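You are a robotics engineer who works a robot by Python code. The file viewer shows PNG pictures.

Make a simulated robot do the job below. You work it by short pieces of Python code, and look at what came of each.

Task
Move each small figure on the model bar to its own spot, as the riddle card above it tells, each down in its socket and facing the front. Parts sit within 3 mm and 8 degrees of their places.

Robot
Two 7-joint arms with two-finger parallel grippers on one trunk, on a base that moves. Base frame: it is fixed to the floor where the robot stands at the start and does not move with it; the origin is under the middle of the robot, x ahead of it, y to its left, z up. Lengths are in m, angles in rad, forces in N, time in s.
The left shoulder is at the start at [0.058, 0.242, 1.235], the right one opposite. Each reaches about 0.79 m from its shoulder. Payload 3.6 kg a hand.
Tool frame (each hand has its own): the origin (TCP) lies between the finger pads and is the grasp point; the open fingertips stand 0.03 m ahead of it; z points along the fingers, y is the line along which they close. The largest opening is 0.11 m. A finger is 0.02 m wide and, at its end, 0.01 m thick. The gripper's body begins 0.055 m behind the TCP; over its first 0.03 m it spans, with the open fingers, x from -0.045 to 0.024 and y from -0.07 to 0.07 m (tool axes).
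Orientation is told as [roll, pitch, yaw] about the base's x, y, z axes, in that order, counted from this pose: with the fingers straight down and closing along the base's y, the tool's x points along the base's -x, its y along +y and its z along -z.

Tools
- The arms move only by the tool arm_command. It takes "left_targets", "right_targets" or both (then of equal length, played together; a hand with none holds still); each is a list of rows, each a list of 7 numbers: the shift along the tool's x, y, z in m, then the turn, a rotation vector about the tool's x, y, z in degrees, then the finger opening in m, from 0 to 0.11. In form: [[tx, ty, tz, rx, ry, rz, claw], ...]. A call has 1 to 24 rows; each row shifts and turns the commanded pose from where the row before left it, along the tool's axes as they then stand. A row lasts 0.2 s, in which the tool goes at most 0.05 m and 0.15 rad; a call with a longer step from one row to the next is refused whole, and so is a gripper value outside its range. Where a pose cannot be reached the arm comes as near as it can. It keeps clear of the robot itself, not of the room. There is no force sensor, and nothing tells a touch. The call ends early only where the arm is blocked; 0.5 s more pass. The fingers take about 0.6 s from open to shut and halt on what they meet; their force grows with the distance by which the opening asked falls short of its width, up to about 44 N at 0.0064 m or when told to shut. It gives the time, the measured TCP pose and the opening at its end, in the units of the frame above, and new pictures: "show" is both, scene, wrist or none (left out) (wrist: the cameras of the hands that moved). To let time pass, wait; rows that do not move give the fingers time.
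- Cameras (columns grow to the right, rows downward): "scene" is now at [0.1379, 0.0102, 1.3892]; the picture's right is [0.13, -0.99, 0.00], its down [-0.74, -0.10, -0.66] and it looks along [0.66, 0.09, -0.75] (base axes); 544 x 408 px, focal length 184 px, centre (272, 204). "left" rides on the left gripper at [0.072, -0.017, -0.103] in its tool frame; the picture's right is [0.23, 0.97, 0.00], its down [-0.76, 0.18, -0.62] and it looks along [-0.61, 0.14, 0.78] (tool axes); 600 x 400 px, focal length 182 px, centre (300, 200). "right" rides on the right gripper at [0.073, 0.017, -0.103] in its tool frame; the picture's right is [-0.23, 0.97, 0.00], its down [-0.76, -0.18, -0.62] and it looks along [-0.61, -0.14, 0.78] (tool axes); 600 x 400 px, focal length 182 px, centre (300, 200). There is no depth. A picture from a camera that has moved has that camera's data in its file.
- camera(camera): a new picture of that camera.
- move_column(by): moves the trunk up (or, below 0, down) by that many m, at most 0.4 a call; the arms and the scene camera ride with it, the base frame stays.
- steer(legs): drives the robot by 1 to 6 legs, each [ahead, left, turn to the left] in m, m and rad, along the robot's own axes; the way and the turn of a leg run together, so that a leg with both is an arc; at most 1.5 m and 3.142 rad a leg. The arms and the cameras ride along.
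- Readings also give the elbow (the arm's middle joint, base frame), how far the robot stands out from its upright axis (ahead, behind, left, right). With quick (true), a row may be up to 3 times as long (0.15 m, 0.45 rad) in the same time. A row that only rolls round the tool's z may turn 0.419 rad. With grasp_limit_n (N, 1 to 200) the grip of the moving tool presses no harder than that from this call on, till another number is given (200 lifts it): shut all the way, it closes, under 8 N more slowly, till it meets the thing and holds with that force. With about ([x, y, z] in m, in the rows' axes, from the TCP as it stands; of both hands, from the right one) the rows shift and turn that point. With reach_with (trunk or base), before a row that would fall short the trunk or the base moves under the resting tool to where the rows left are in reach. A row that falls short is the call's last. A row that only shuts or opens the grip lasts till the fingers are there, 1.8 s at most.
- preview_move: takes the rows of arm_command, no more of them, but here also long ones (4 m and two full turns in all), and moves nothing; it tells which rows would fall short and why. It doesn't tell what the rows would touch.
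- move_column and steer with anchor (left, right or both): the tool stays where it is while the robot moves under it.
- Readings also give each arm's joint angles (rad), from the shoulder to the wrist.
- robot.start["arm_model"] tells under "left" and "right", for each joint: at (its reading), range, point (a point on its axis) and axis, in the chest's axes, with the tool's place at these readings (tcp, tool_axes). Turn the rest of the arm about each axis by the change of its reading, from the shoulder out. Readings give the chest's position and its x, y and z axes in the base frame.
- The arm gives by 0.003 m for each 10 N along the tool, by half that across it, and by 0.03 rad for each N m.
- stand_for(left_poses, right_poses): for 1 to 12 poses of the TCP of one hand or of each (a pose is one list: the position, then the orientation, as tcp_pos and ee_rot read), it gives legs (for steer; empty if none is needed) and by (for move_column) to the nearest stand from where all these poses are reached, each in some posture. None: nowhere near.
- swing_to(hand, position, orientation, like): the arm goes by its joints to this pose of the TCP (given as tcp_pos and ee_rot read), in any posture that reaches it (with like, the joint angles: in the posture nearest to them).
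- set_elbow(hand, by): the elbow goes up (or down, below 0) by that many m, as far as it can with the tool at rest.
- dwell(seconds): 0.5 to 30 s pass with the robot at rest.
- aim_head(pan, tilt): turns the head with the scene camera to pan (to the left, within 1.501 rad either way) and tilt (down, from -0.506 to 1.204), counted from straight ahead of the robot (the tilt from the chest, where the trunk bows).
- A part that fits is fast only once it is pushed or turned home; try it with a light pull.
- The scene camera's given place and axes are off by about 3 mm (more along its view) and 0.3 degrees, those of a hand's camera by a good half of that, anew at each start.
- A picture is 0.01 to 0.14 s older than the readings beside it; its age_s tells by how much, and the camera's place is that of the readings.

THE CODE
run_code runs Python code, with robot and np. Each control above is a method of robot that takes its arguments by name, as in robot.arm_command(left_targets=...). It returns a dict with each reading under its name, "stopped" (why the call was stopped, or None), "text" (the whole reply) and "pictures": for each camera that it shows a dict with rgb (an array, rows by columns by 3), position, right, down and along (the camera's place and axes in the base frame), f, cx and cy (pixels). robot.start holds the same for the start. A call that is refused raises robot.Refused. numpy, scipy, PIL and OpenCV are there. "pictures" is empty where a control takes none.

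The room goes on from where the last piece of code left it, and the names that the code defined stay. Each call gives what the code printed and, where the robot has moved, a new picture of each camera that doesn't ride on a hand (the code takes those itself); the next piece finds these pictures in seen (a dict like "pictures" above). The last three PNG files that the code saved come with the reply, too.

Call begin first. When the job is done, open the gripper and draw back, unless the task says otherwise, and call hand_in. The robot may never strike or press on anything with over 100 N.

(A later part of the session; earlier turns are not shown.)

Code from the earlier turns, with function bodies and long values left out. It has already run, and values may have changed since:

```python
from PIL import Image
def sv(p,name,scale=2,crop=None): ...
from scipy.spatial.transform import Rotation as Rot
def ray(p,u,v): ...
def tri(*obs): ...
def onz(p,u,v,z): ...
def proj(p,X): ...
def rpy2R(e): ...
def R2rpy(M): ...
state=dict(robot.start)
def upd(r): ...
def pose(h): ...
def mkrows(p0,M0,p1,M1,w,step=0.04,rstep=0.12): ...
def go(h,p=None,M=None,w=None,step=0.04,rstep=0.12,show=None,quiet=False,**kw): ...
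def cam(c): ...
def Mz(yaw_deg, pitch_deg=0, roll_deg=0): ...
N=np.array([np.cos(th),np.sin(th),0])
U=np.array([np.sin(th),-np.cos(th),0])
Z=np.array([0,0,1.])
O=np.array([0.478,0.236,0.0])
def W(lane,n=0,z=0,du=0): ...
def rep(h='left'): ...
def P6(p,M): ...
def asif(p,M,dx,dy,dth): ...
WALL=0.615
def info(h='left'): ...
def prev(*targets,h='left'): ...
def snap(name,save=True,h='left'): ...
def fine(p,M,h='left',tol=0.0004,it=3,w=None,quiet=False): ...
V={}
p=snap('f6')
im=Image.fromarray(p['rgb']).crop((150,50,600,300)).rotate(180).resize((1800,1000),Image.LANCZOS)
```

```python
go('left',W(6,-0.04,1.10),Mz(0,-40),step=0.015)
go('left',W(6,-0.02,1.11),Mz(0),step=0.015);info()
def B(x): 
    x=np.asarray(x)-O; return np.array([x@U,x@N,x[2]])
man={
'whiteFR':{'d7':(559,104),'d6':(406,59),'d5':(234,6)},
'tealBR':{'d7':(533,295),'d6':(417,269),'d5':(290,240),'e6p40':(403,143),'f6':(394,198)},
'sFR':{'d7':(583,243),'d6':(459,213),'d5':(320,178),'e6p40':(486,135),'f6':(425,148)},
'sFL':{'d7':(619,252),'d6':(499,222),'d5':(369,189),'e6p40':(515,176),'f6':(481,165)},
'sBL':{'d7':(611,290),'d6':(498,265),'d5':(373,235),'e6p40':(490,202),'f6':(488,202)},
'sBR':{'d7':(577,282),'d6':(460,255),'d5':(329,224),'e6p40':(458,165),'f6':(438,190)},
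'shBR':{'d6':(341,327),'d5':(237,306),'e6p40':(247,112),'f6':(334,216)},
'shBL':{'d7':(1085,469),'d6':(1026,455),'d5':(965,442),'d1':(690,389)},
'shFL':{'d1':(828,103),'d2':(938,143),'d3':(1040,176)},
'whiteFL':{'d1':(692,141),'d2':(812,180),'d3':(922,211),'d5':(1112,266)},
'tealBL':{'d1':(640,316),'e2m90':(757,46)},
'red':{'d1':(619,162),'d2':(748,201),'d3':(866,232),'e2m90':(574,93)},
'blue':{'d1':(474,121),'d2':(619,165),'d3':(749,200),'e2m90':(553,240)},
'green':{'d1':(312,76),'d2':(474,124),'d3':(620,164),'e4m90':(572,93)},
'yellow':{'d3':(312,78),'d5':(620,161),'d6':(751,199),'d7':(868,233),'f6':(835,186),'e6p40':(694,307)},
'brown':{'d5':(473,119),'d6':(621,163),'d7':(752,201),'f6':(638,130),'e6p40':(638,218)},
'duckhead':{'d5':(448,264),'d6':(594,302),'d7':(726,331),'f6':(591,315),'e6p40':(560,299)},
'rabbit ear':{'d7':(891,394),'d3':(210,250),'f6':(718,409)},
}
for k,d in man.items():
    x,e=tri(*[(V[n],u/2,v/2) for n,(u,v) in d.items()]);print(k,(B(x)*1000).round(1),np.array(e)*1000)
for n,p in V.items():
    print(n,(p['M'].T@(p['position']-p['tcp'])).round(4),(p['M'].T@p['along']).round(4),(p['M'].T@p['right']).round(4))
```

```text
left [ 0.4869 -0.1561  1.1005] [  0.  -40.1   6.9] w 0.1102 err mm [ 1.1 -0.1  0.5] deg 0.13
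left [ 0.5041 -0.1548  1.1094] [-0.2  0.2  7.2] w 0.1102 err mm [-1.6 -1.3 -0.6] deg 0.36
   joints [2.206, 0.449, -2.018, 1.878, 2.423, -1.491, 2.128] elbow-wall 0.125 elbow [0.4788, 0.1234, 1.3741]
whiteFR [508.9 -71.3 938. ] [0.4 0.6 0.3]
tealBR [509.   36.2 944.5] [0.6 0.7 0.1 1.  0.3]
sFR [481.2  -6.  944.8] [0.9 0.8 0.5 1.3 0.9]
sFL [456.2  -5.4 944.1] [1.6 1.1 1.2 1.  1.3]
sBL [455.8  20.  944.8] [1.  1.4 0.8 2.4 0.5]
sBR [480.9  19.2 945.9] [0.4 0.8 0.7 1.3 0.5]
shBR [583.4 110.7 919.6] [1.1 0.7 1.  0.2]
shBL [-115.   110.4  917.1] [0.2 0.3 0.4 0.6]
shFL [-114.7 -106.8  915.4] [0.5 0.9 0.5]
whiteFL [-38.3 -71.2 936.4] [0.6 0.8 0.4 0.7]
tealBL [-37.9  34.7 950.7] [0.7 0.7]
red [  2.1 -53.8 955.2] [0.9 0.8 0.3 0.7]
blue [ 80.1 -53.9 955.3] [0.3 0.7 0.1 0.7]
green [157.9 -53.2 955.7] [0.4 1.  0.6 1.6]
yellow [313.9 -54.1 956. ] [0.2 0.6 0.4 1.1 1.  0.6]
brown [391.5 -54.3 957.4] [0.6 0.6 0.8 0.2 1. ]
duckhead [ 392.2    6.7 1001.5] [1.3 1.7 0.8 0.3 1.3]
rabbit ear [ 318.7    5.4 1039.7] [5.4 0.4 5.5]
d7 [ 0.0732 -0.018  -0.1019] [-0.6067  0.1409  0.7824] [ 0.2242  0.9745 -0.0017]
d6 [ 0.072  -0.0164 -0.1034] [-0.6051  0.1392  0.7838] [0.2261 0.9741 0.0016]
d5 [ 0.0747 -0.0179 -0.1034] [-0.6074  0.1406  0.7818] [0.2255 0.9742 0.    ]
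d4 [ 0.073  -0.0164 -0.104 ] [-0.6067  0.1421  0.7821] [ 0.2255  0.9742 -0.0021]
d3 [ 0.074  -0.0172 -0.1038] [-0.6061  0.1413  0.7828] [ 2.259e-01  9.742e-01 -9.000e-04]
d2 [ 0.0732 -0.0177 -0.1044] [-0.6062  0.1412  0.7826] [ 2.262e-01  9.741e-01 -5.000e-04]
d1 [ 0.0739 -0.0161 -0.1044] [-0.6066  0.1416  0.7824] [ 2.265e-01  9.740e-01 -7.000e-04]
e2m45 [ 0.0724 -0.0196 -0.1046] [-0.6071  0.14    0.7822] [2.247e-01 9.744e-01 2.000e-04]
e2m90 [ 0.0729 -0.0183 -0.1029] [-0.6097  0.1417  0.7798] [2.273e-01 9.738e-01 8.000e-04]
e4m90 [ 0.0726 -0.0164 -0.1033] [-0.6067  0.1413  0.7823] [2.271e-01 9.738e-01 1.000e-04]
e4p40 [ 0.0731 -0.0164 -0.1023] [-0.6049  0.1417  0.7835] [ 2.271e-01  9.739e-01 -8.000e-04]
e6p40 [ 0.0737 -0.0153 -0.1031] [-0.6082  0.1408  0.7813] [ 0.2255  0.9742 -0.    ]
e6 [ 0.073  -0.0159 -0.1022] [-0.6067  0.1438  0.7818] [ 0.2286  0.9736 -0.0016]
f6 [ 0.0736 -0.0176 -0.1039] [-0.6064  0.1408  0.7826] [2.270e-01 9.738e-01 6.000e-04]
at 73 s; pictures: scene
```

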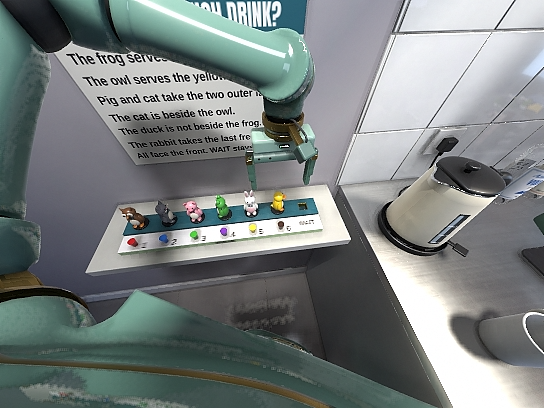

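```python
import cv2
from scipy.optimize import least_squares
from scipy.ndimage import map_coordinates, gaussian_filter
BM=np.array([U,N,Z]).T   # columns; (U,N,Z) is right-handed
print(np.linalg.det(BM))
G=dict(u0=1.5,n0=7.0,yaw=0.,pitch=78.,zt=945.,zw=938.,zs=917.,tb=28.,tf=-28.,tl=-40.,tr=40.,wf=-78.,cn=-61.,cz=956.,cr=10.,dr=20.,dh=4.,sh=12.5,sf=-114.,sl=-116.,sr=582.)
def L2W(g,X):  # local mm (u from lane 1, n from the socket row, z) -> world m
    X=np.atleast_2d(X).astype(float);c,s=np.cos(g['yaw']/1000),np.sin(g['yaw']/1000)
    u=g['u0']+c*X[:,0]-s*X[:,1];n=g['n0']+s*X[:,0]+c*X[:,1]
    return O+(np.outer(u,U)+np.outer(n,N)+np.outer(X[:,2],Z))/1000
def W2L(g,x):
    b=B(x)*1000;c,s=np.cos(g['yaw']/1000),np.sin(g['yaw']/1000);du=b[0]-g['u0'];dn=b[1]-g['n0']
    return np.array([c*du+s*dn,-s*du+c*dn,b[2]])
def curve(g,name,t):
    t=np.asarray(t,float);o=np.ones_like(t);ur=6*g['pitch']+g['tr'];k=name[0]
    def seg(a,b): return np.outer(1-t,a)+np.outer(t,b)
    if k=='tb': return seg([g['tl'],g['tb'],g['zt']],[ur,g['tb'],g['zt']])
    if k=='tfb': return seg([g['tl'],g['tf'],g['zw']],[ur,g['tf'],g['zw']])
    if k=='tft': return seg([g['tl'],g['tf'],g['zt']],[ur,g['tf'],g['zt']])
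    if k=='tl': return seg([g['tl'],g['tf'],g['zt']],[g['tl'],g['tb'],g['zt']])
    if k=='tr': return seg([ur,g['tf'],g['zt']],[ur,g['tb'],g['zt']])
    if k=='sf': return seg([g['sl'],g['sf'],g['zs']],[g['sr'],g['sf'],g['zs']])
    if k=='sl': return seg([g['sl'],g['sf'],g['zs']],[g['sl'],100,g['zs']])
    if k=='sr': return seg([g['sr'],g['sf'],g['zs']],[g['sr'],100,g['zs']])
    if k=='cup': return np.c_[(name[1]-1)*g['pitch']+g['cr']*np.cos(t),g['cn']+g['cr']*np.sin(t),g['cz']*o]
    if k=='disc': return np.c_[(name[1]-1)*g['pitch']+g['dr']*np.cos(t),g['dr']*np.sin(t),(g['zt']+name[2]*g['dh'])*o]
    if k=='sock':
        c=[(-1,-1),(1,-1),(1,1),(-1,1),(-1,-1)];a,b=c[name[2]],c[name[2]+1];u=(name[1]-1)*g['pitch'];h=g['sh']
        return seg([u+a[0]*h,a[1]*h,g['zt']],[u+b[0]*h,b[1]*h,g['zt']])
def camRT(p):
    Rm=np.array([p['right'],p['down'],p['along']]).T
    a,_,b=np.linalg.svd(Rm);return p['position'].copy(),a@b
def prj(C,Rm,X,f=181.9,c=(299.5,199.5)):
    d=(X-C)@Rm;return np.c_[c[0]+f*d[:,0]/d[:,2],c[1]+f*d[:,1]/d[:,2]],d[:,2]
gm=np.zeros((400,600),np.uint8)
cv2.fillPoly(gm,[(np.array([(0,800),(30,740),(210,500),(245,415),(280,390),(315,388),(380,315),(435,278),(472,282),(472,345),(425,420),(745,462),(708,385),(725,340),(760,342),(805,392),(875,485),(945,585),(1070,800)])/2).astype(np.int32)],1)
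def occluded(g,C,X,figs):
    # X local pts, C local camera
    occ=np.zeros(len(X),bool);d=X-C;Ln=np.linalg.norm(d,axis=1);d=d/Ln[:,None]
    for l in figs:
        for zz,rr in ((22,21),(35,20),(57,20),(72,17)):
            c=np.array([(l-1)*g['pitch'],0,g['zt']+zz])-C;t=d@c
            occ|=((c@c-t*t)<rr*rr)&(t<Ln)
    for l in range(1,7):
        c=np.array([(l-1)*g['pitch'],g['cn'],g['cz']-6])-C;t=d@c
        occ|=((c@c-t*t)<13**2)&(t<Ln-16)
    return occ
def measure(g,p,C,Rm,figs,rng=3.0,mask=gm):
    img=gaussian_filter(p['rgb'].astype(float),(0.6,0.6,0));Cl=W2L(g,C);out=[]
    lin=lambda n:np.linspace(0.5/n,1-0.5/n,n)
    items=[(('tb',),lin(90)),(('tfb',) if Cl[1]<g['tf'] else ('tft',),lin(70)),(('sf',),lin(40))]
    if Cl[0]>g['tl']+3: items.append((('tl',),lin(12)[1:-1]))
    if Cl[0]<6*g['pitch']+g['tr']-3: items.append((('tr',),lin(12)[1:-1]))
    items+=[(('sl',),lin(14)[:6]),(('sr',),lin(14)[:6])]
    for l in range(1,7):
        a=np.arctan2(g['cn']-Cl[1],(l-1)*g['pitch']-Cl[0]);items.append((('cup',l),a+np.linspace(-1.5,1.5,14)))
    for l in range(1,8):
        if l in figs:
            a=np.arctan2(Cl[1],Cl[0]-(l-1)*g['pitch']);items.append((('disc',l,0),a+np.linspace(-1.3,1.3,14)))
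        else:
            for s in range(4): items.append((('sock',l,s),np.linspace(0.2,0.8,5)))
    for name,t in items:
        X=curve(g,name,t);uv,dep=prj(C,Rm,L2W(g,X));uv2,_=prj(C,Rm,L2W(g,curve(g,name,t+1e-3)))
        tn=uv2-uv;tn/=np.linalg.norm(tn,axis=1)[:,None];nr=np.c_[-tn[:,1],tn[:,0]]
        ok=(dep>0.05)&(uv[:,0]>6)&(uv[:,0]<593)&(uv[:,1]>6)&(uv[:,1]<393)
        ok&=~occluded(g,Cl,X,[f for f in figs if not(name[0]=='disc' and f==name[1])])
        ok&=np.linalg.norm(X-Cl,axis=1)<380
        tt=[];pp=[];nn=[]
        rr=min(rng,1.5) if name[0] in('sock',) else rng
        s=np.arange(-rr-0.5,rr+0.51,0.25)
        for i in np.where(ok)[0]:
            if mask[int(uv[i,1]),int(uv[i,0])]: continue
            prof=0
            for k in (-0.7,0,0.7):
                q=uv[i]+s[:,None]*nr[i]+k*tn[i]
                prof=prof+np.array([map_coordinates(img[:,:,c],[q[:,1],q[:,0]],order=1) for c in range(3)]).T/3
            gr=np.linalg.norm(prof[4:]-prof[:-4],axis=1);j=np.argmax(gr)
            if j==0 or j==len(gr)-1 or gr[j]<9: continue
            w=np.clip(gr-0.7*gr[j],0,None)*(abs(np.arange(len(gr))-j)<=4);off=(w*s[2:-2]).sum()/w.sum()
            tt.append(t[i]);pp.append(uv[i]+off*nr[i]);nn.append(nr[i])
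        if tt: out.append((name,np.array(tt),np.array(pp),np.array(nn)))
    return out
def eres(g,C,Rm,ms,f=181.9):
    X=np.vstack([curve(g,m[0],m[1]) for m in ms]);uv,_=prj(C,Rm,L2W(g,X),f)
    return ((uv-np.vstack([m[2] for m in ms]))*np.vstack([m[3] for m in ms])).sum(1)
def draw(g,p,C,Rm,ms,name,sc=4,crop=(100,0,550,240)):
    im=cv2.resize(p['rgb'],None,fx=sc,fy=sc,interpolation=cv2.INTER_CUBIC)
    for m in ms:
        uv,_=prj(C,Rm,L2W(g,curve(g,m[0],m[1])))
        for a,b in zip(uv,m[2]):
            cv2.circle(im,tuple(int(round(v)) for v in (b+.5)*sc-.5),2,(0,255,0),-1);cv2.circle(im,tuple(int(round(v)) for v in (a+.5)*sc-.5),1,(255,0,0),-1)
    Image.fromarray(im).crop([c*sc for c in crop]).save(name)
F0=[1,2,3,4,5,6]
for n in ('d5','d1','e2m90'):
    C,Rm=camRT(V[n]);ms=measure(G,V[n],C,Rm,F0);draw(G,V[n],C,Rm,ms,'m_'+n+'.png')
```

```text
1.0
at 73 s; pictures: m_d5.png, m_d1.png, m_e2m90.png
```

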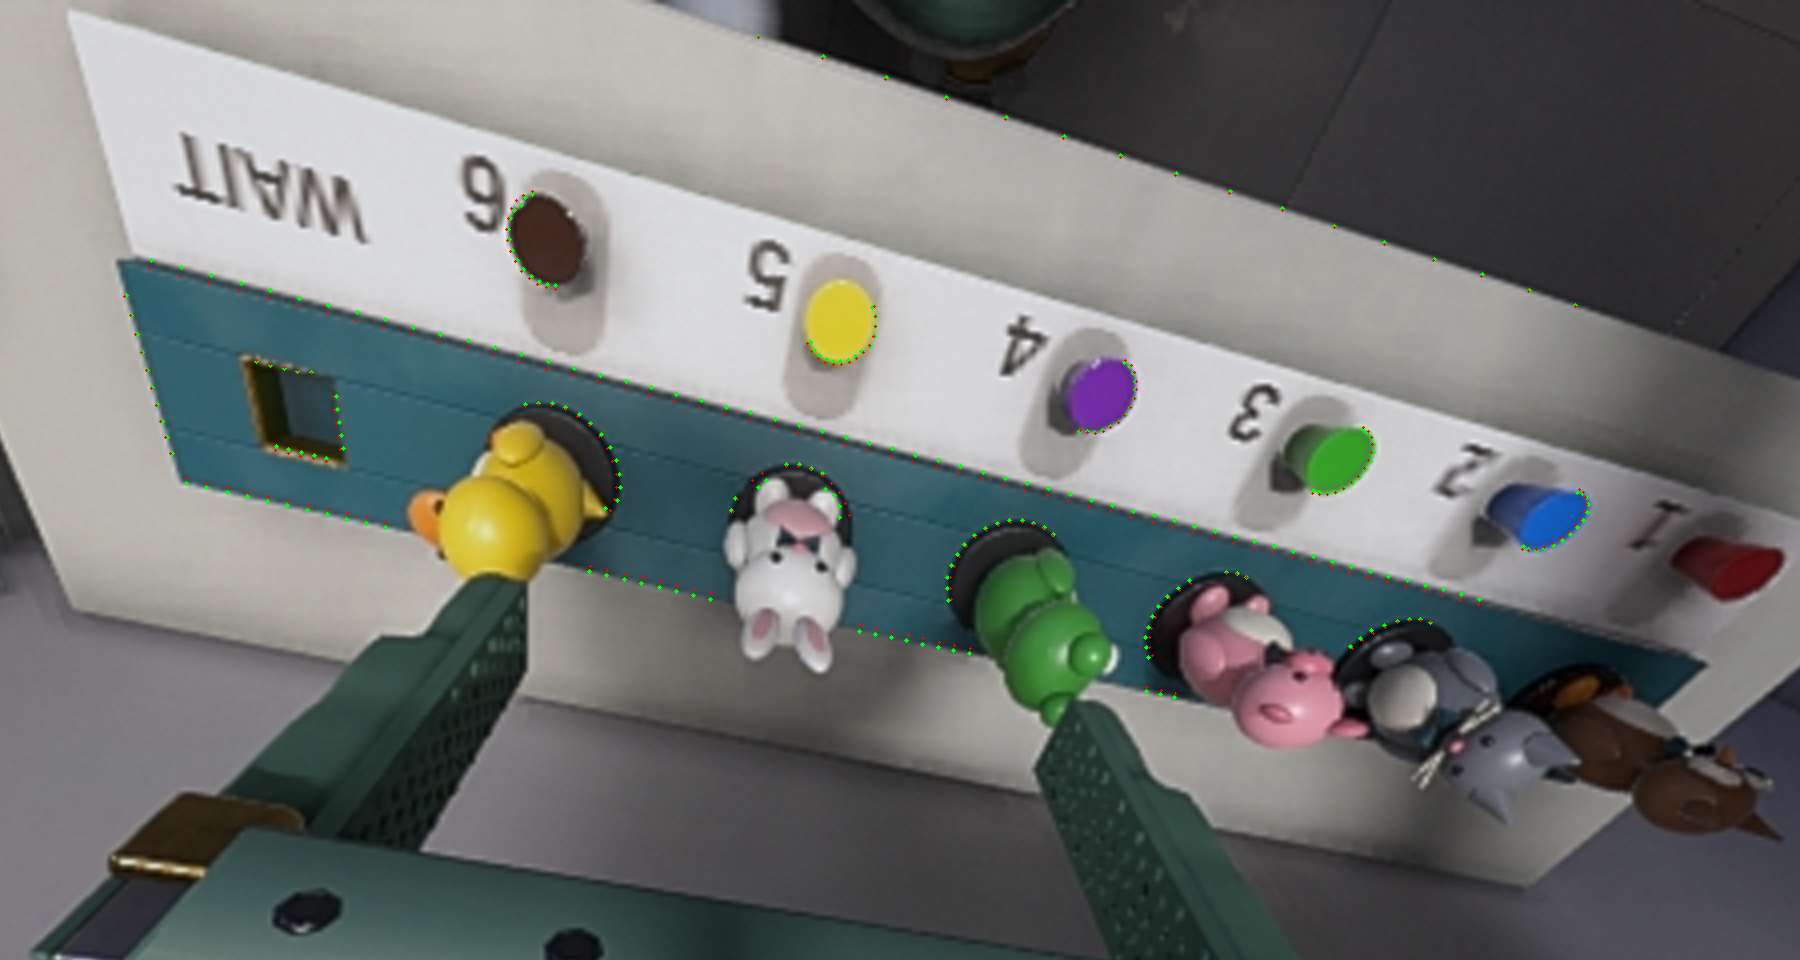

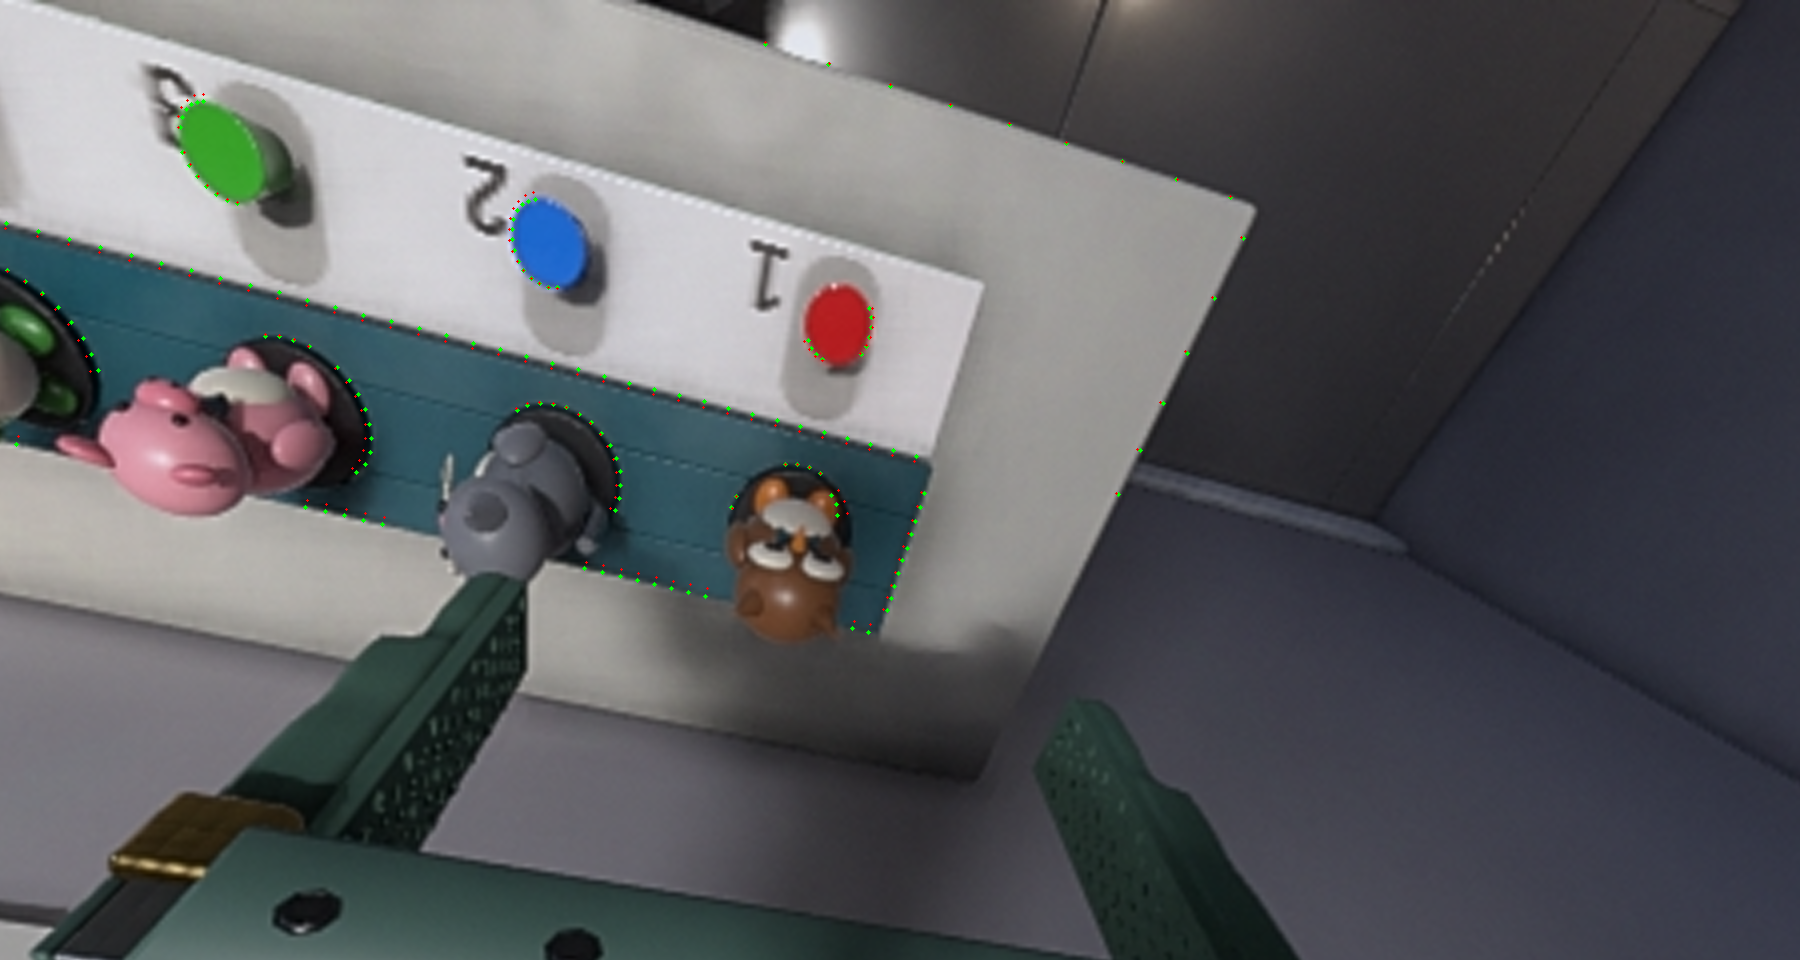

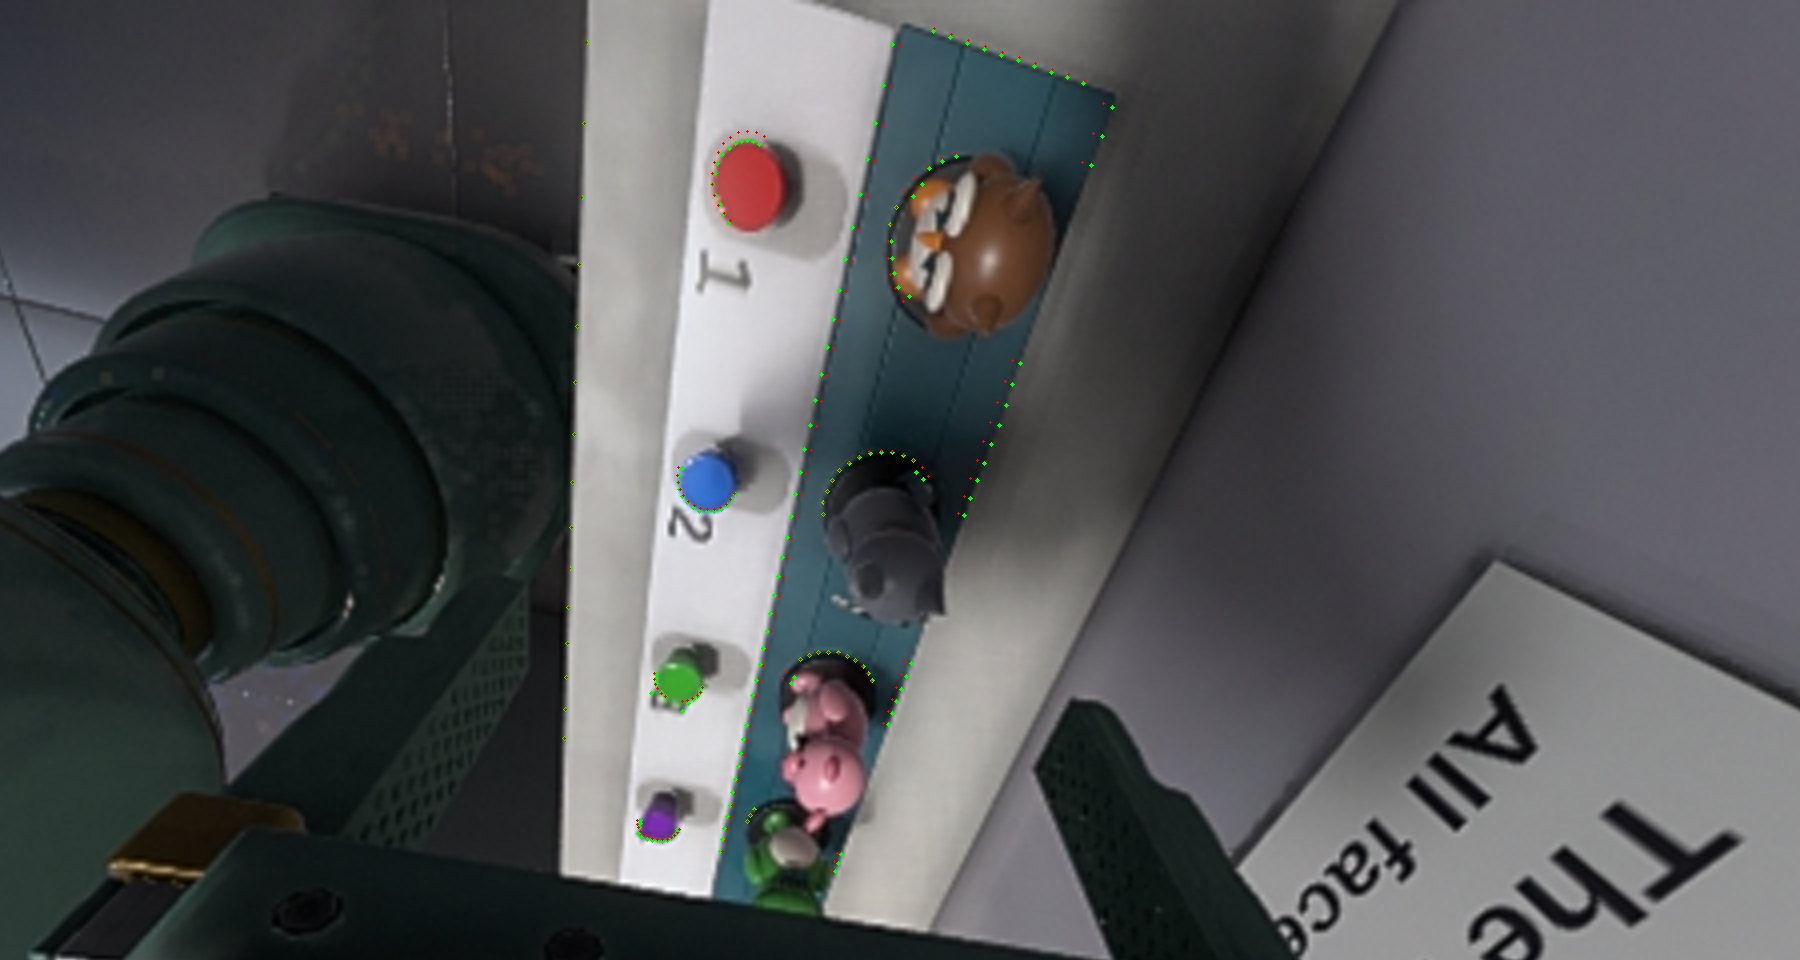

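```python
import time
# nominal camera in tool
Tc=np.mean([p['M'].T@(p['position']-p['tcp']) for p in V.values()],0)
a,_,b=np.linalg.svd(np.mean([p['M'].T@camRT(p)[1] for p in V.values()],0));Rc=a@b
print(Tc)
gk=['u0','n0','yaw','pitch','zt','zw','zs','tb','tf','tl','tr','cn','cz','cr','dr','sh','sf','sl','sr']
for n in V: V[n]['figs']=F0
def corr(C,Rm,d): # d: mm, mrad in camera axes
    return C+Rm@d[:3]/1000,Rm@Rot.from_rotvec(d[3:]/1000).as_matrix()
def BA(names,G,HE,D,rng):
    MS={n:measure(G,V[n],*corr(*camRT(V[n]),D[n]),V[n]['figs'],rng,V[n].get('mask',gm)) for n in names}
    base={n:camRT(V[n]) for n in names}
    def unpack(x):
        g=dict(G);g.update(zip(gk,x[:len(gk)]));he=x[len(gk):len(gk)+6];d=x[len(gk)+6:].reshape(-1,6);return g,he,d
    def fun(x):
        g,he,d=unpack(x);r=[he/np.array([1.7]*3+[3]*3)]
        for n,dd in zip(names,d):
            e=eres(g,*corr(*base[n],dd),MS[n])/0.35
            r.append(0.6*np.sign(e)*np.sqrt(2*np.log1p(e*e/2)));r.append((dd-he)/np.array([.6]*3+[1.5]*3))
        return np.concatenate(r)
    x0=np.r_[[G[k] for k in gk],HE,np.ravel([D[n] for n in names])]
    from scipy.sparse import lil_matrix
    m=len(fun(x0));Sp=lil_matrix((m,len(x0)));Sp[:,:len(gk)+6]=1;i=6
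    for j,n in enumerate(names):
        k=sum(len(q[1]) for q in MS[n])+6;Sp[i:i+k,len(gk)+6+6*j:len(gk)+12+6*j]=1;i+=k
    s=least_squares(fun,x0,jac_sparsity=Sp,x_scale='jac',max_nfev=25,tr_options=dict(atol=1e-10,btol=1e-10))
    g,he,d=unpack(s.x);return g,he,dict(zip(names,d)),MS
names=list(V);HE=np.zeros(6);D={n:np.zeros(6) for n in names}
t=time.time()
for rng in (3,1.5):
    G,HE,D,MS=BA(names,G,HE,D,rng)
print(time.time()-t,{k:round(float(v),2) for k,v in G.items()},HE.round(2))
for n in names:
    C,Rm=corr(*camRT(V[n]),D[n]);e=eres(G,C,Rm,MS[n])
    C2,R2=corr(V[n]['tcp']+V[n]['M']@Tc,V[n]['M']@Rc,HE);C1,R1=corr(*camRT(V[n]),HE)
    print(n,len(e),np.median(abs(e)).round(2),'vs cam',(BM.T@(C-C1)*1000).round(1),(BM.T@Rot.from_matrix(Rm@R1.T).as_rotvec()*1000).round(1),'vs tcp',(BM.T@(C-C2)*1000).round(1),(BM.T@Rot.from_matrix(Rm@R2.T).as_rotvec()*1000).round(1))
```

```text
[ 0.07323805 -0.01708483 -0.10339332]
10.163376808166504 {'u0': 2.26, 'n0': 7.72, 'yaw': 0.32, 'pitch': 77.88, 'zt': 943.54, 'zw': 937.19, 'zs': 918.47, 'tb': 30.24, 'tf': -30.41, 'tl': -40.97, 'tr': 41.0, 'wf': -78.0, 'cn': -61.6, 'cz': 957.33, 'cr': 9.24, 'dr': 20.54, 'dh': 4.0, 'sh': 11.99, 'sf': -114.39, 'sl': -115.47, 'sr': 582.88} [-0.04 -1.23 -0.89 -4.28 -1.7  -1.4 ]
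d7 190 0.08 vs cam [-0.2  0.1  0.8] [ 0.5 -0.2  2.2] vs tcp [ 0.8  0.1 -0.7] [-0.  1.  0.]
d6 229 0.08 vs cam [-0.4  0.  -0.1] [0.3 0.4 0.3] vs tcp [-1.   1.2 -0.1] [-1.8 -2.   0.2]
d5 265 0.08 vs cam [-0.2  0.6 -0.4] [ 0.7 -0.1  0.7] vs tcp [ 0.6 -0.9 -0.3] [ 1.3 -0.3 -0. ]
d4 301 0.07 vs cam [ 0.4 -0.4 -0.3] [-0.6 -1.3  0.2] vs tcp [-0.2 -0.2  0.3] [-0.8  0.4 -0.6]
d3 260 0.08 vs cam [-0.1 -0.  -0.3] [ 0.   1.  -0.1] vs tcp [-0.  -0.7  0.1] [-0.9  1.4 -0.5]
d2 226 0.07 vs cam [-0.4 -0.3 -0.2] [-0.3  1.5 -0.6] vs tcp [ 0.2 -0.3  0.8] [-1.   1.5 -0.6]
d1 182 0.06 vs cam [ 0.5  0.1 -0.7] [-0.3  0.4 -0.6] vs tcp [-0.5 -0.6  0.3] [-0.4  0.7 -0.3]
e2m45 168 0.08 vs cam [-0.5  0.1 -0.7] [0.1 1.3 1.2] vs tcp [ 1.9 -1.   0.5] [-0.   0.8 -0.3]
e2m90 183 0.12 vs cam [-0.2  0.6 -0.2] [ 0.7  0.8 -0.4] vs tcp [ 0.2 -0.6 -0.7] [ 0.5 -3.3  0.8]
e4m90 178 0.13 vs cam [ 0.6 -0.8 -0.4] [-1.9 -1.1 -0.4] vs tcp [ 1.2 -0.1 -0.5] [-2.4 -1.1  0.5]
e4p40 174 0.08 vs cam [ 0.2 -0.   0.8] [ 0.5  0.1 -0.6] vs tcp [-0.4 -0.3 -0.2] [-1.  -1.3  0.3]
e6p40 175 0.09 vs cam [0.5 0.6 0.3] [ 1.2 -1.  -0. ] vs tcp [-0.6 -0.9  0. ] [ 2.4  0.1 -0.7]
e6 225 0.08 vs cam [-0.1 -0.5  0.9] [-0.4  0.1 -1. ] vs tcp [-1.2 -0.3 -0.3] [-0.1  1.4  1.5]
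f6 224 0.08 vs cam [-0.2 -0.1  0.3] [ 1.   0.5 -0.9] vs tcp [ 0.3 -0.7  0.4] [ 0.7 -0.8 -1. ]
at 73 s; pictures: none, as the robot has not moved
```

```python
def plane_view(n,org,ax1,ax2,r1,r2,sc=8,CR=None):
    p=V[n];C,Rm=CR if CR is not None else corr(*camRT(p),D[n])
    a=np.arange(r1[0],r1[1],1/sc);b=np.arange(r2[1],r2[0],-1/sc);A,Bb=np.meshgrid(a,b)
    X=np.array(org)+np.outer(A.ravel(),ax1)+np.outer(Bb.ravel(),ax2)
    uv,_=prj(C,Rm,L2W(G,X));im=cv2.remap(p['rgb'],uv[:,0].reshape(A.shape).astype('f4'),uv[:,1].reshape(A.shape).astype('f4'),cv2.INTER_CUBIC)
    for x in range(int(np.ceil(r1[0]/10))*10,int(r1[1]),10):
        c=int((x-r1[0])*sc);im[::4,c]=(255,255,0) if x else (255,0,0);cv2.putText(im,str(x),(c+2,12),0,0.4,(255,255,0))
    for y in range(int(np.ceil(r2[0]/10))*10,int(r2[1]),10):
        c=min(int((r2[1]-y)*sc),im.shape[0]-1);im[c,::4]=(255,255,0) if y else (255,0,0);cv2.putText(im,str(y),(2,c-2),0,0.4,(255,255,0))
    return im
P=G['pitch'];zt=G['zt']
ims=[plane_view('f6',[5*P,0,zt],[1,0,0],[0,0,1],(-35,35),(-15,105),6),plane_view('f6',[4*P,0,zt],[1,0,0],[0,0,1],(-35,35),(-15,105),6),plane_view('f6',[2*P,0,zt],[0,-1,0],[0,0,1],(-35,35),(-15,105),6),plane_view('f6',[1*P,0,zt],[0,-1,0],[0,0,1],(-35,35),(-15,105),6)]
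Image.fromarray(np.hstack(ims)).save('shape.png')
ims=[plane_view(n,[6*P,0,zt],[1,0,0],[0,1,0],(-20,20),(-20,20),10) for n in ('d7','d6','f6','e6p40')]
Image.fromarray(np.hstack(ims)).save('sock.png')
ims=[plane_view('e2m90',[0,0,zt+25],[1,0,0],[0,1,0],(-35,35),(-35,35),6),plane_view('e4m90',[2*P,0,zt+25],[1,0,0],[0,1,0],(-35,35),(-35,35),6),plane_view('d5',[4*P,0,zt+25],[1,0,0],[0,1,0],(-35,35),(-25,45),6),plane_view('d2',[1*P,0,zt+25],[1,0,0],[0,1,0],(-35,35),(-25,45),6)]
Image.fromarray(np.hstack(ims)).save('top.png')
def LW(l,n=0,z=0,du=0): return L2W(G,[(l-1)*G['pitch']+du,n,G['zt']+z])[0]
for l in (2,6):
    for y in (70,80,90):
        print(l,y,prev((LW(l,0,160),Mz(0)),(LW(l,0,160),Mz(y)),(LW(l,0,45),Mz(y))))
```

```text
2 70 left hand would fall short: row 3, 4 (row 3: joint 7 at its end (1 is at the shoulder); short by 0.0 m and 0.105 rad; another posture of the arm reaches the last pose; with reach_with the robot looks for a place from which the rows are in reach)
2 80 left hand would fall short: row 3, 4 (row 3: joint 7 at its end (1 is at the shoulder); short by 0.0 m and 0.279 rad; another posture of the arm reaches the last pose; with reach_with the robot looks for a place from which the rows are in reach)
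2 90 left hand would fall short: row 3, 4 (row 3: joint 7 at its end (1 is at the shoulder); short by 0.001 m and 0.436 rad; another posture of the arm reaches the last pose; with reach_with the robot looks for a place from which the rows are in reach)
6 70 every row is in reach
6 80 left hand would fall short: row 4 (row 4: joint 3, 7 at its end (1 is at the shoulder); short by 0.029 m and 0.017 rad; another posture of the arm reaches the last pose; with reach_with the robot looks for a place from which the rows are in reach)
6 90 left hand would fall short: row 3, 4 (row 3: joint 3, 5, 7 at its end (1 is at the shoulder); short by 0.002 m and 0.087 rad; another posture of the arm reaches the last pose; with reach_with the robot looks for a place from which the rows are in reach)
at 73 s; pictures: scene, shape.png, sock.png, top.png
```

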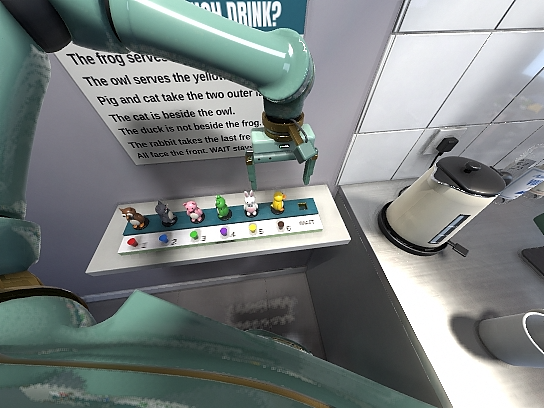

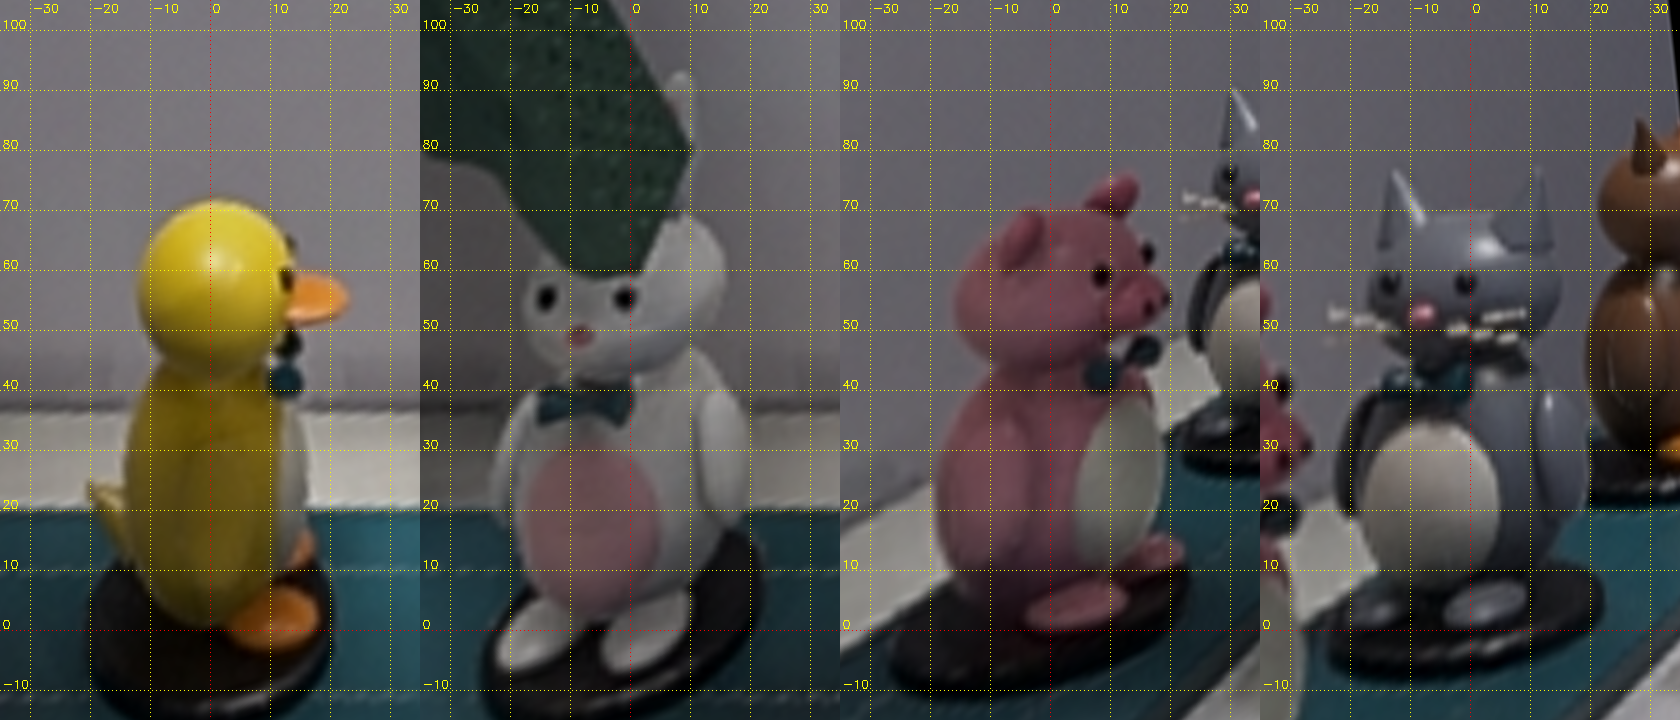

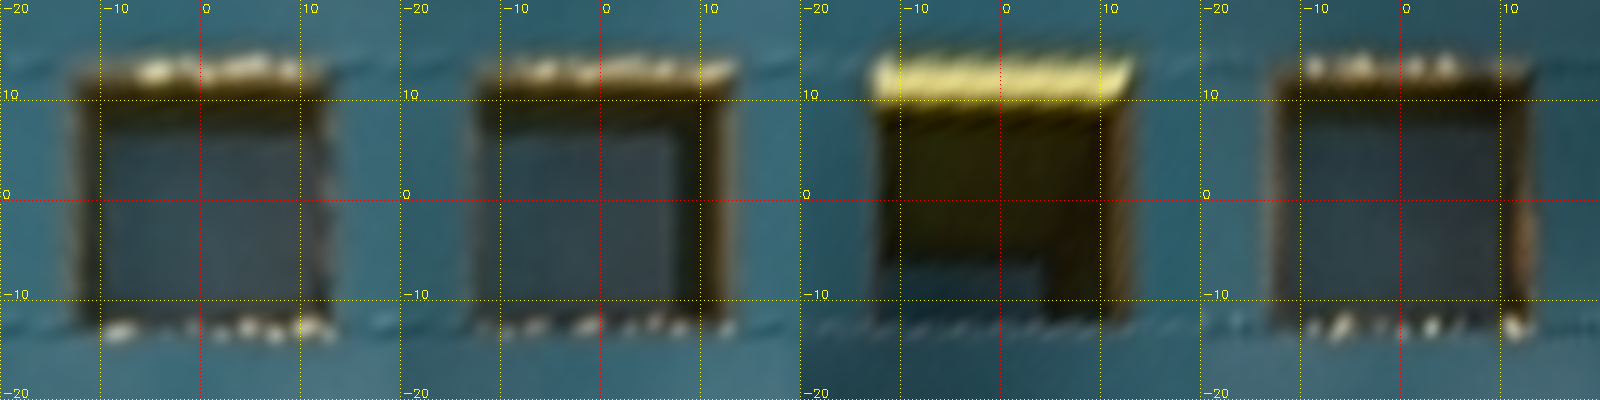

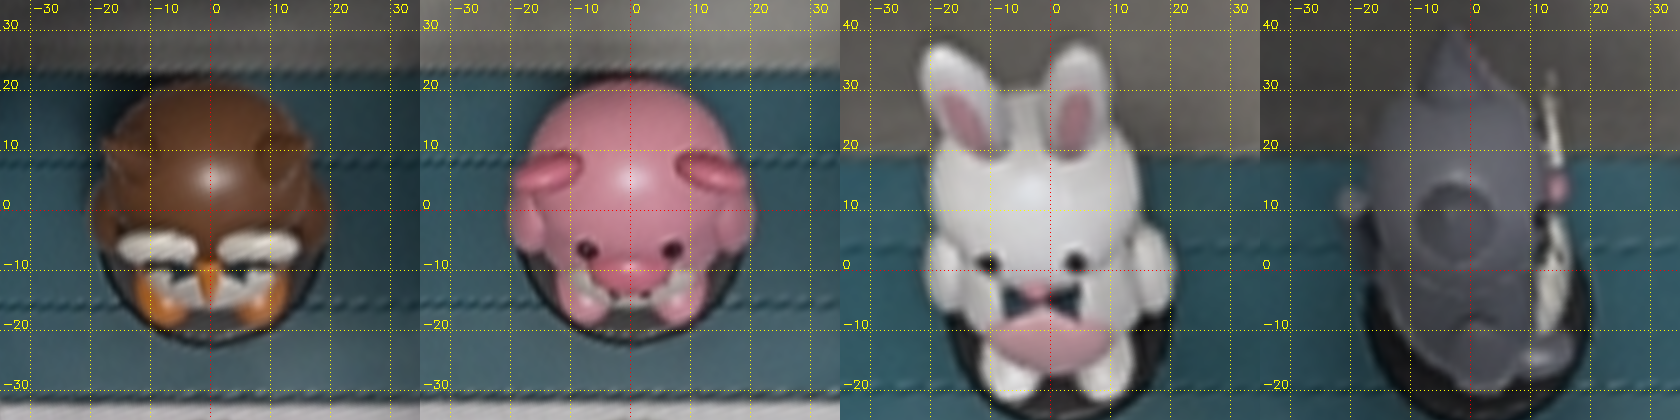

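```python
AM=robot.start['arm_model']['left']
q0=np.array(AM['at']);PT=np.array(AM['point']);AX=np.array(AM['axis']);AX/=np.linalg.norm(AX,axis=1)[:,None];RG=np.array(AM['range'])
def fk(q,dz=0):
    Rm=np.eye(3);t=np.zeros(3);pts=[]
    for i in range(7):
        pts.append(Rm@PT[i]+t)
        Ri=Rot.from_rotvec(AX[i]*(q[i]-q0[i])).as_matrix();t=t+Rm@(PT[i]-Ri@PT[i]);Rm=Rm@Ri
    Cx=np.array(state['chest axes']).T;c=np.array(state['chest position'])+Z*dz
    return c+Cx@(Rm@np.array(AM['tcp'])+t),Cx@Rm@np.array(AM['tool_axes']).T,[c+Cx@p for p in pts]
p,M,pts=fk(state['left_joint angles']);print(p,pose('left')[0],pts[3],state['left_elbow'],Rot.from_matrix(M.T@pose('left')[1]).magnitude())
def ik(p,M,qi,ez,dz=0):
    def f(q):
        a,b,pts=fk(q,dz);return np.r_[(a-p)*10,Rot.from_matrix(M.T@b).as_rotvec(),(pts[3][2]-ez-dz)*10]
    s=least_squares(f,qi);return s.x,s.cost
qa=np.array(state['left_joint angles']);qb=qa.copy();qb[4:]=[0.3,1.5,-0.5]
for l in (1,2,4,6,7):
  for ez in (1.2,1.3,1.38):
    for nm,qi in (('A',qa),('B',qb)):
        q,c=ik(LW(l,0,45),Mz(0),qi,ez);print(l,ez,nm,q.round(2),round(c,4),round(WALL-fk(q)[2][3]@N,3))
```

```text
[ 0.50386973 -0.15403184  1.10971895] [ 0.5041 -0.1548  1.1094] [0.47865971 0.12501226 1.37628586] [0.4788, 0.1234, 1.3741] 0.0029129297822394137
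1 1.2 A [ 2.12  1.83 -2.16  2.2   1.97 -1.83  1.43] 0.0 0.314
1 1.2 B [ 2.12  1.83 -2.16  2.2  -2.33  1.83 -2.86] 0.0 0.314
1 1.3 A [ 0.64  1.84 -0.93  2.2   1.92 -1.34  1.27] 0.0 0.29
1 1.3 B [ 3.78  1.3  -4.07  2.2  -4.36  4.94 -5.01] 0.0 0.29
1 1.38 A [ 3.19  1.05 -3.71  2.2   1.95 -0.91  1.11] 0.0 0.259
1 1.38 B [ 3.19  1.05 -3.71  2.2  -1.67  0.91 -2.51] 0.0 0.259
2 1.2 A [ 3.15  1.68 -3.21  2.26  1.96 -1.83  1.71] 0.0 0.251
2 1.2 B [-9.42  1.68  9.36  2.26 -2.34  1.83 -2.59] 0.0 0.251
2 1.3 A [ 6.05  1.82 -6.31  2.26  1.9  -1.35  1.56] 0.0 0.23
2 1.3 B [ 2.91  1.33 -3.17  2.26 -4.39  4.94 -4.72] 0.0 0.23
2 1.38 A [ 2.84  1.   -3.29  2.26  1.9  -0.92  1.42] 0.0 0.211
2 1.38 B [ 2.84  1.   -3.29  2.26 -4.38  5.37 -4.87] 0.0 0.211
4 1.2 A [ 1.45  1.03 -1.52  2.16  1.98 -1.83  2.14] 0.0 0.135
4 1.2 B [ 1.45  1.03 -1.52  2.15 -2.32  1.83 -2.16] 0.0 0.135
4 1.3 A [ 2.06  0.92 -2.26  2.16  1.94 -1.34  1.97] 0.0 0.126
4 1.3 B [ 2.06  0.92 -2.26  2.16 -4.34  4.94 -4.31] 0.0 0.126
4 1.38 A [ 2.36  0.65 -2.68  2.16  2.   -0.91  1.8 ] 0.0 0.136
4 1.38 B [ 2.36  0.65 -2.68  2.16 -4.29  5.38 -4.49] 0.0 0.136
6 1.2 A [ 1.54  0.52 -1.59  1.78  2.01 -1.83  2.28] 0.0 0.095
6 1.2 B [ 1.54  0.52 -1.59  1.78 -2.28  1.83 -2.01] 0.0 0.095
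6 1.3 A [ 1.93  0.42 -2.1   1.78  2.1  -1.32  2.07] 0.0 0.1
6 1.3 B [ 1.93  0.42 -2.1   1.78 -4.18  4.96 -4.22] 0.0 0.1
6 1.38 A [ 2.22  0.17 -2.52  1.78  2.37 -0.87  1.74] 0.0 0.14
6 1.38 B [ 2.41 -0.7  -3.34  1.78 -1.92  5.42 -6.04] 0.0 0.31
7 1.2 A [ 1.55  0.27 -1.59  1.49  2.03 -1.82  2.24] 0.0 0.105
7 1.2 B [ 1.45 -0.96 -1.73 -1.11 -2.03  1.79 -3.4 ] 0.0 0.387
7 1.3 A [ 1.92  0.17 -2.12  1.49  2.25 -1.3   1.99] 0.0 0.118
7 1.3 B [ 1.92  0.17 -2.12  1.49 -4.04  4.98 -4.29] 0.0 0.118
7 1.38 A [ 2.24 -0.19 -2.68  1.49  2.91 -0.83  1.41] 0.0 0.191
7 1.38 B [ 2.24 -0.19 -2.68  1.49 -3.38  5.46 -4.87] 0.0 0.191
at 73 s; pictures: none, as the robot has not moved
```

```python
def margin(q): return np.minimum(q-RG[:,0],RG[:,1]-q)
for dz in (0,0.08,0.14,0.2):
  for l in (2,6,7):
    for z in (45,150):
        best=None;qi=np.array([1.6,1.0 if l<4 else .4,-1.6,2.0,2.1,-1.7,2.0]);out=[]
        for ez in np.arange(1.1,1.45,0.02):
            q,c=ik(LW(l,0,z),Mz(0),qi,ez,dz)
            if c>1e-6: continue
            if margin(q).min()>-0.3: qi=q
            q2=q.copy();q2[6]+=np.pi/2*(l!=7);m=margin(q2).min()
            if best is None or m>best[0]: best=(round(m,2),round(ez,2),q2.round(2))
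        print(dz,l,z,best)
```

```text
0 2 45 (np.float64(0.15), np.float64(1.42), array([-0.37,  2.36, -0.22,  2.26,  1.96, -0.64,  2.85]))
0 2 150 (np.float64(0.21), np.float64(1.44), array([ 0.06,  2.3 , -0.21,  2.27,  2.35, -1.11,  2.79]))
0 6 45 (np.float64(-0.12), np.float64(1.4), array([ 2.3 ,  0.05, -2.66,  1.78,  2.57, -0.72,  3.12]))
0 6 150 (np.float64(-0.23), np.float64(1.44), array([ 2.45,  0.21, -2.47,  1.79,  2.66, -1.08,  3.23]))
0 7 45 (np.float64(0.67), np.float64(1.2), array([ 1.55,  0.27, -1.59,  1.49,  2.03, -1.82,  2.24]))
0 7 150 (np.float64(0.57), np.float64(1.24), array([ 1.66,  0.27, -1.41,  1.5 ,  2.29, -2.14,  2.41]))
0.08 2 45 (np.float64(-0.15), np.float64(1.24), array([ 2.04,  1.42, -2.49,  2.16,  1.64, -1.28,  3.15]))
0.08 2 150 (np.float64(0.15), np.float64(1.44), array([-0.28,  2.41, -0.25,  2.28,  2.11, -0.66,  2.75]))
0.08 6 45 (np.float64(-0.2), np.float64(1.34), array([ 2.09,  0.01, -2.7 ,  1.69,  2.37, -0.6 ,  3.2 ]))
0.08 6 150 (np.float64(-0.11), np.float64(1.42), array([ 2.37,  0.03, -2.67,  1.79,  2.69, -0.75,  3.04]))
0.08 7 45 (np.float64(0.65), np.float64(1.14), array([ 1.35,  0.24, -1.55,  1.4 ,  1.81, -1.75,  2.15]))
0.08 7 150 (np.float64(0.68), np.float64(1.2), array([ 1.54,  0.28, -1.5 ,  1.51,  2.08, -1.95,  2.3 ]))
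0.14 2 45 (np.float64(-0.1), np.float64(1.1), array([ 0.01,  1.15, -0.34,  2.05,  1.51, -1.69,  3.1 ]))
0.14 2 150 (np.float64(-0.18), np.float64(1.24), array([ 2.26,  1.5 , -2.53,  2.23,  1.79, -1.48,  3.18]))
0.14 6 45 (np.float64(-0.3), np.float64(1.3), array([ 1.96, -0.14, -2.87,  1.58,  2.57, -0.42,  2.98]))
0.14 6 150 (np.float64(-0.15), np.float64(1.38), array([ 2.23, -0.01, -2.72,  1.75,  2.56, -0.62,  3.08]))
0.14 7 45 (np.float64(0.6), np.float64(1.12), array([ 1.29,  0.2 , -1.65,  1.28,  1.71, -1.57,  2.04]))
0.14 7 150 (np.float64(0.66), np.float64(1.18), array([ 1.49,  0.26, -1.61,  1.46,  1.94, -1.76,  2.2 ]))
0.2 2 45 (np.float64(-0.02), np.float64(1.1), array([ 0.2 ,  1.16, -0.71,  1.89,  1.36, -1.41,  3.03]))
0.2 2 150 (np.float64(-0.15), np.float64(1.24), array([ 2.  ,  1.39, -2.5 ,  2.14,  1.59, -1.21,  3.15]))
0.2 6 45 (np.float64(-0.28), np.float64(1.24), array([ 1.77, -0.12, -2.85,  1.42,  2.38, -0.43,  3.1 ]))
0.2 6 150 (np.float64(-0.28), np.float64(1.34), array([ 2.1 , -0.13, -2.84,  1.67,  2.66, -0.46,  2.93]))
0.2 7 45 (np.float64(0.53), np.float64(1.1), array([ 1.23,  0.13, -1.76,  1.1 ,  1.66, -1.38,  1.9 ]))
0.2 7 150 (np.float64(0.64), np.float64(1.12), array([ 1.27,  0.23, -1.49,  1.38,  1.75, -1.79,  2.14]))
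at 73 s; pictures: none, as the robot has not moved
```

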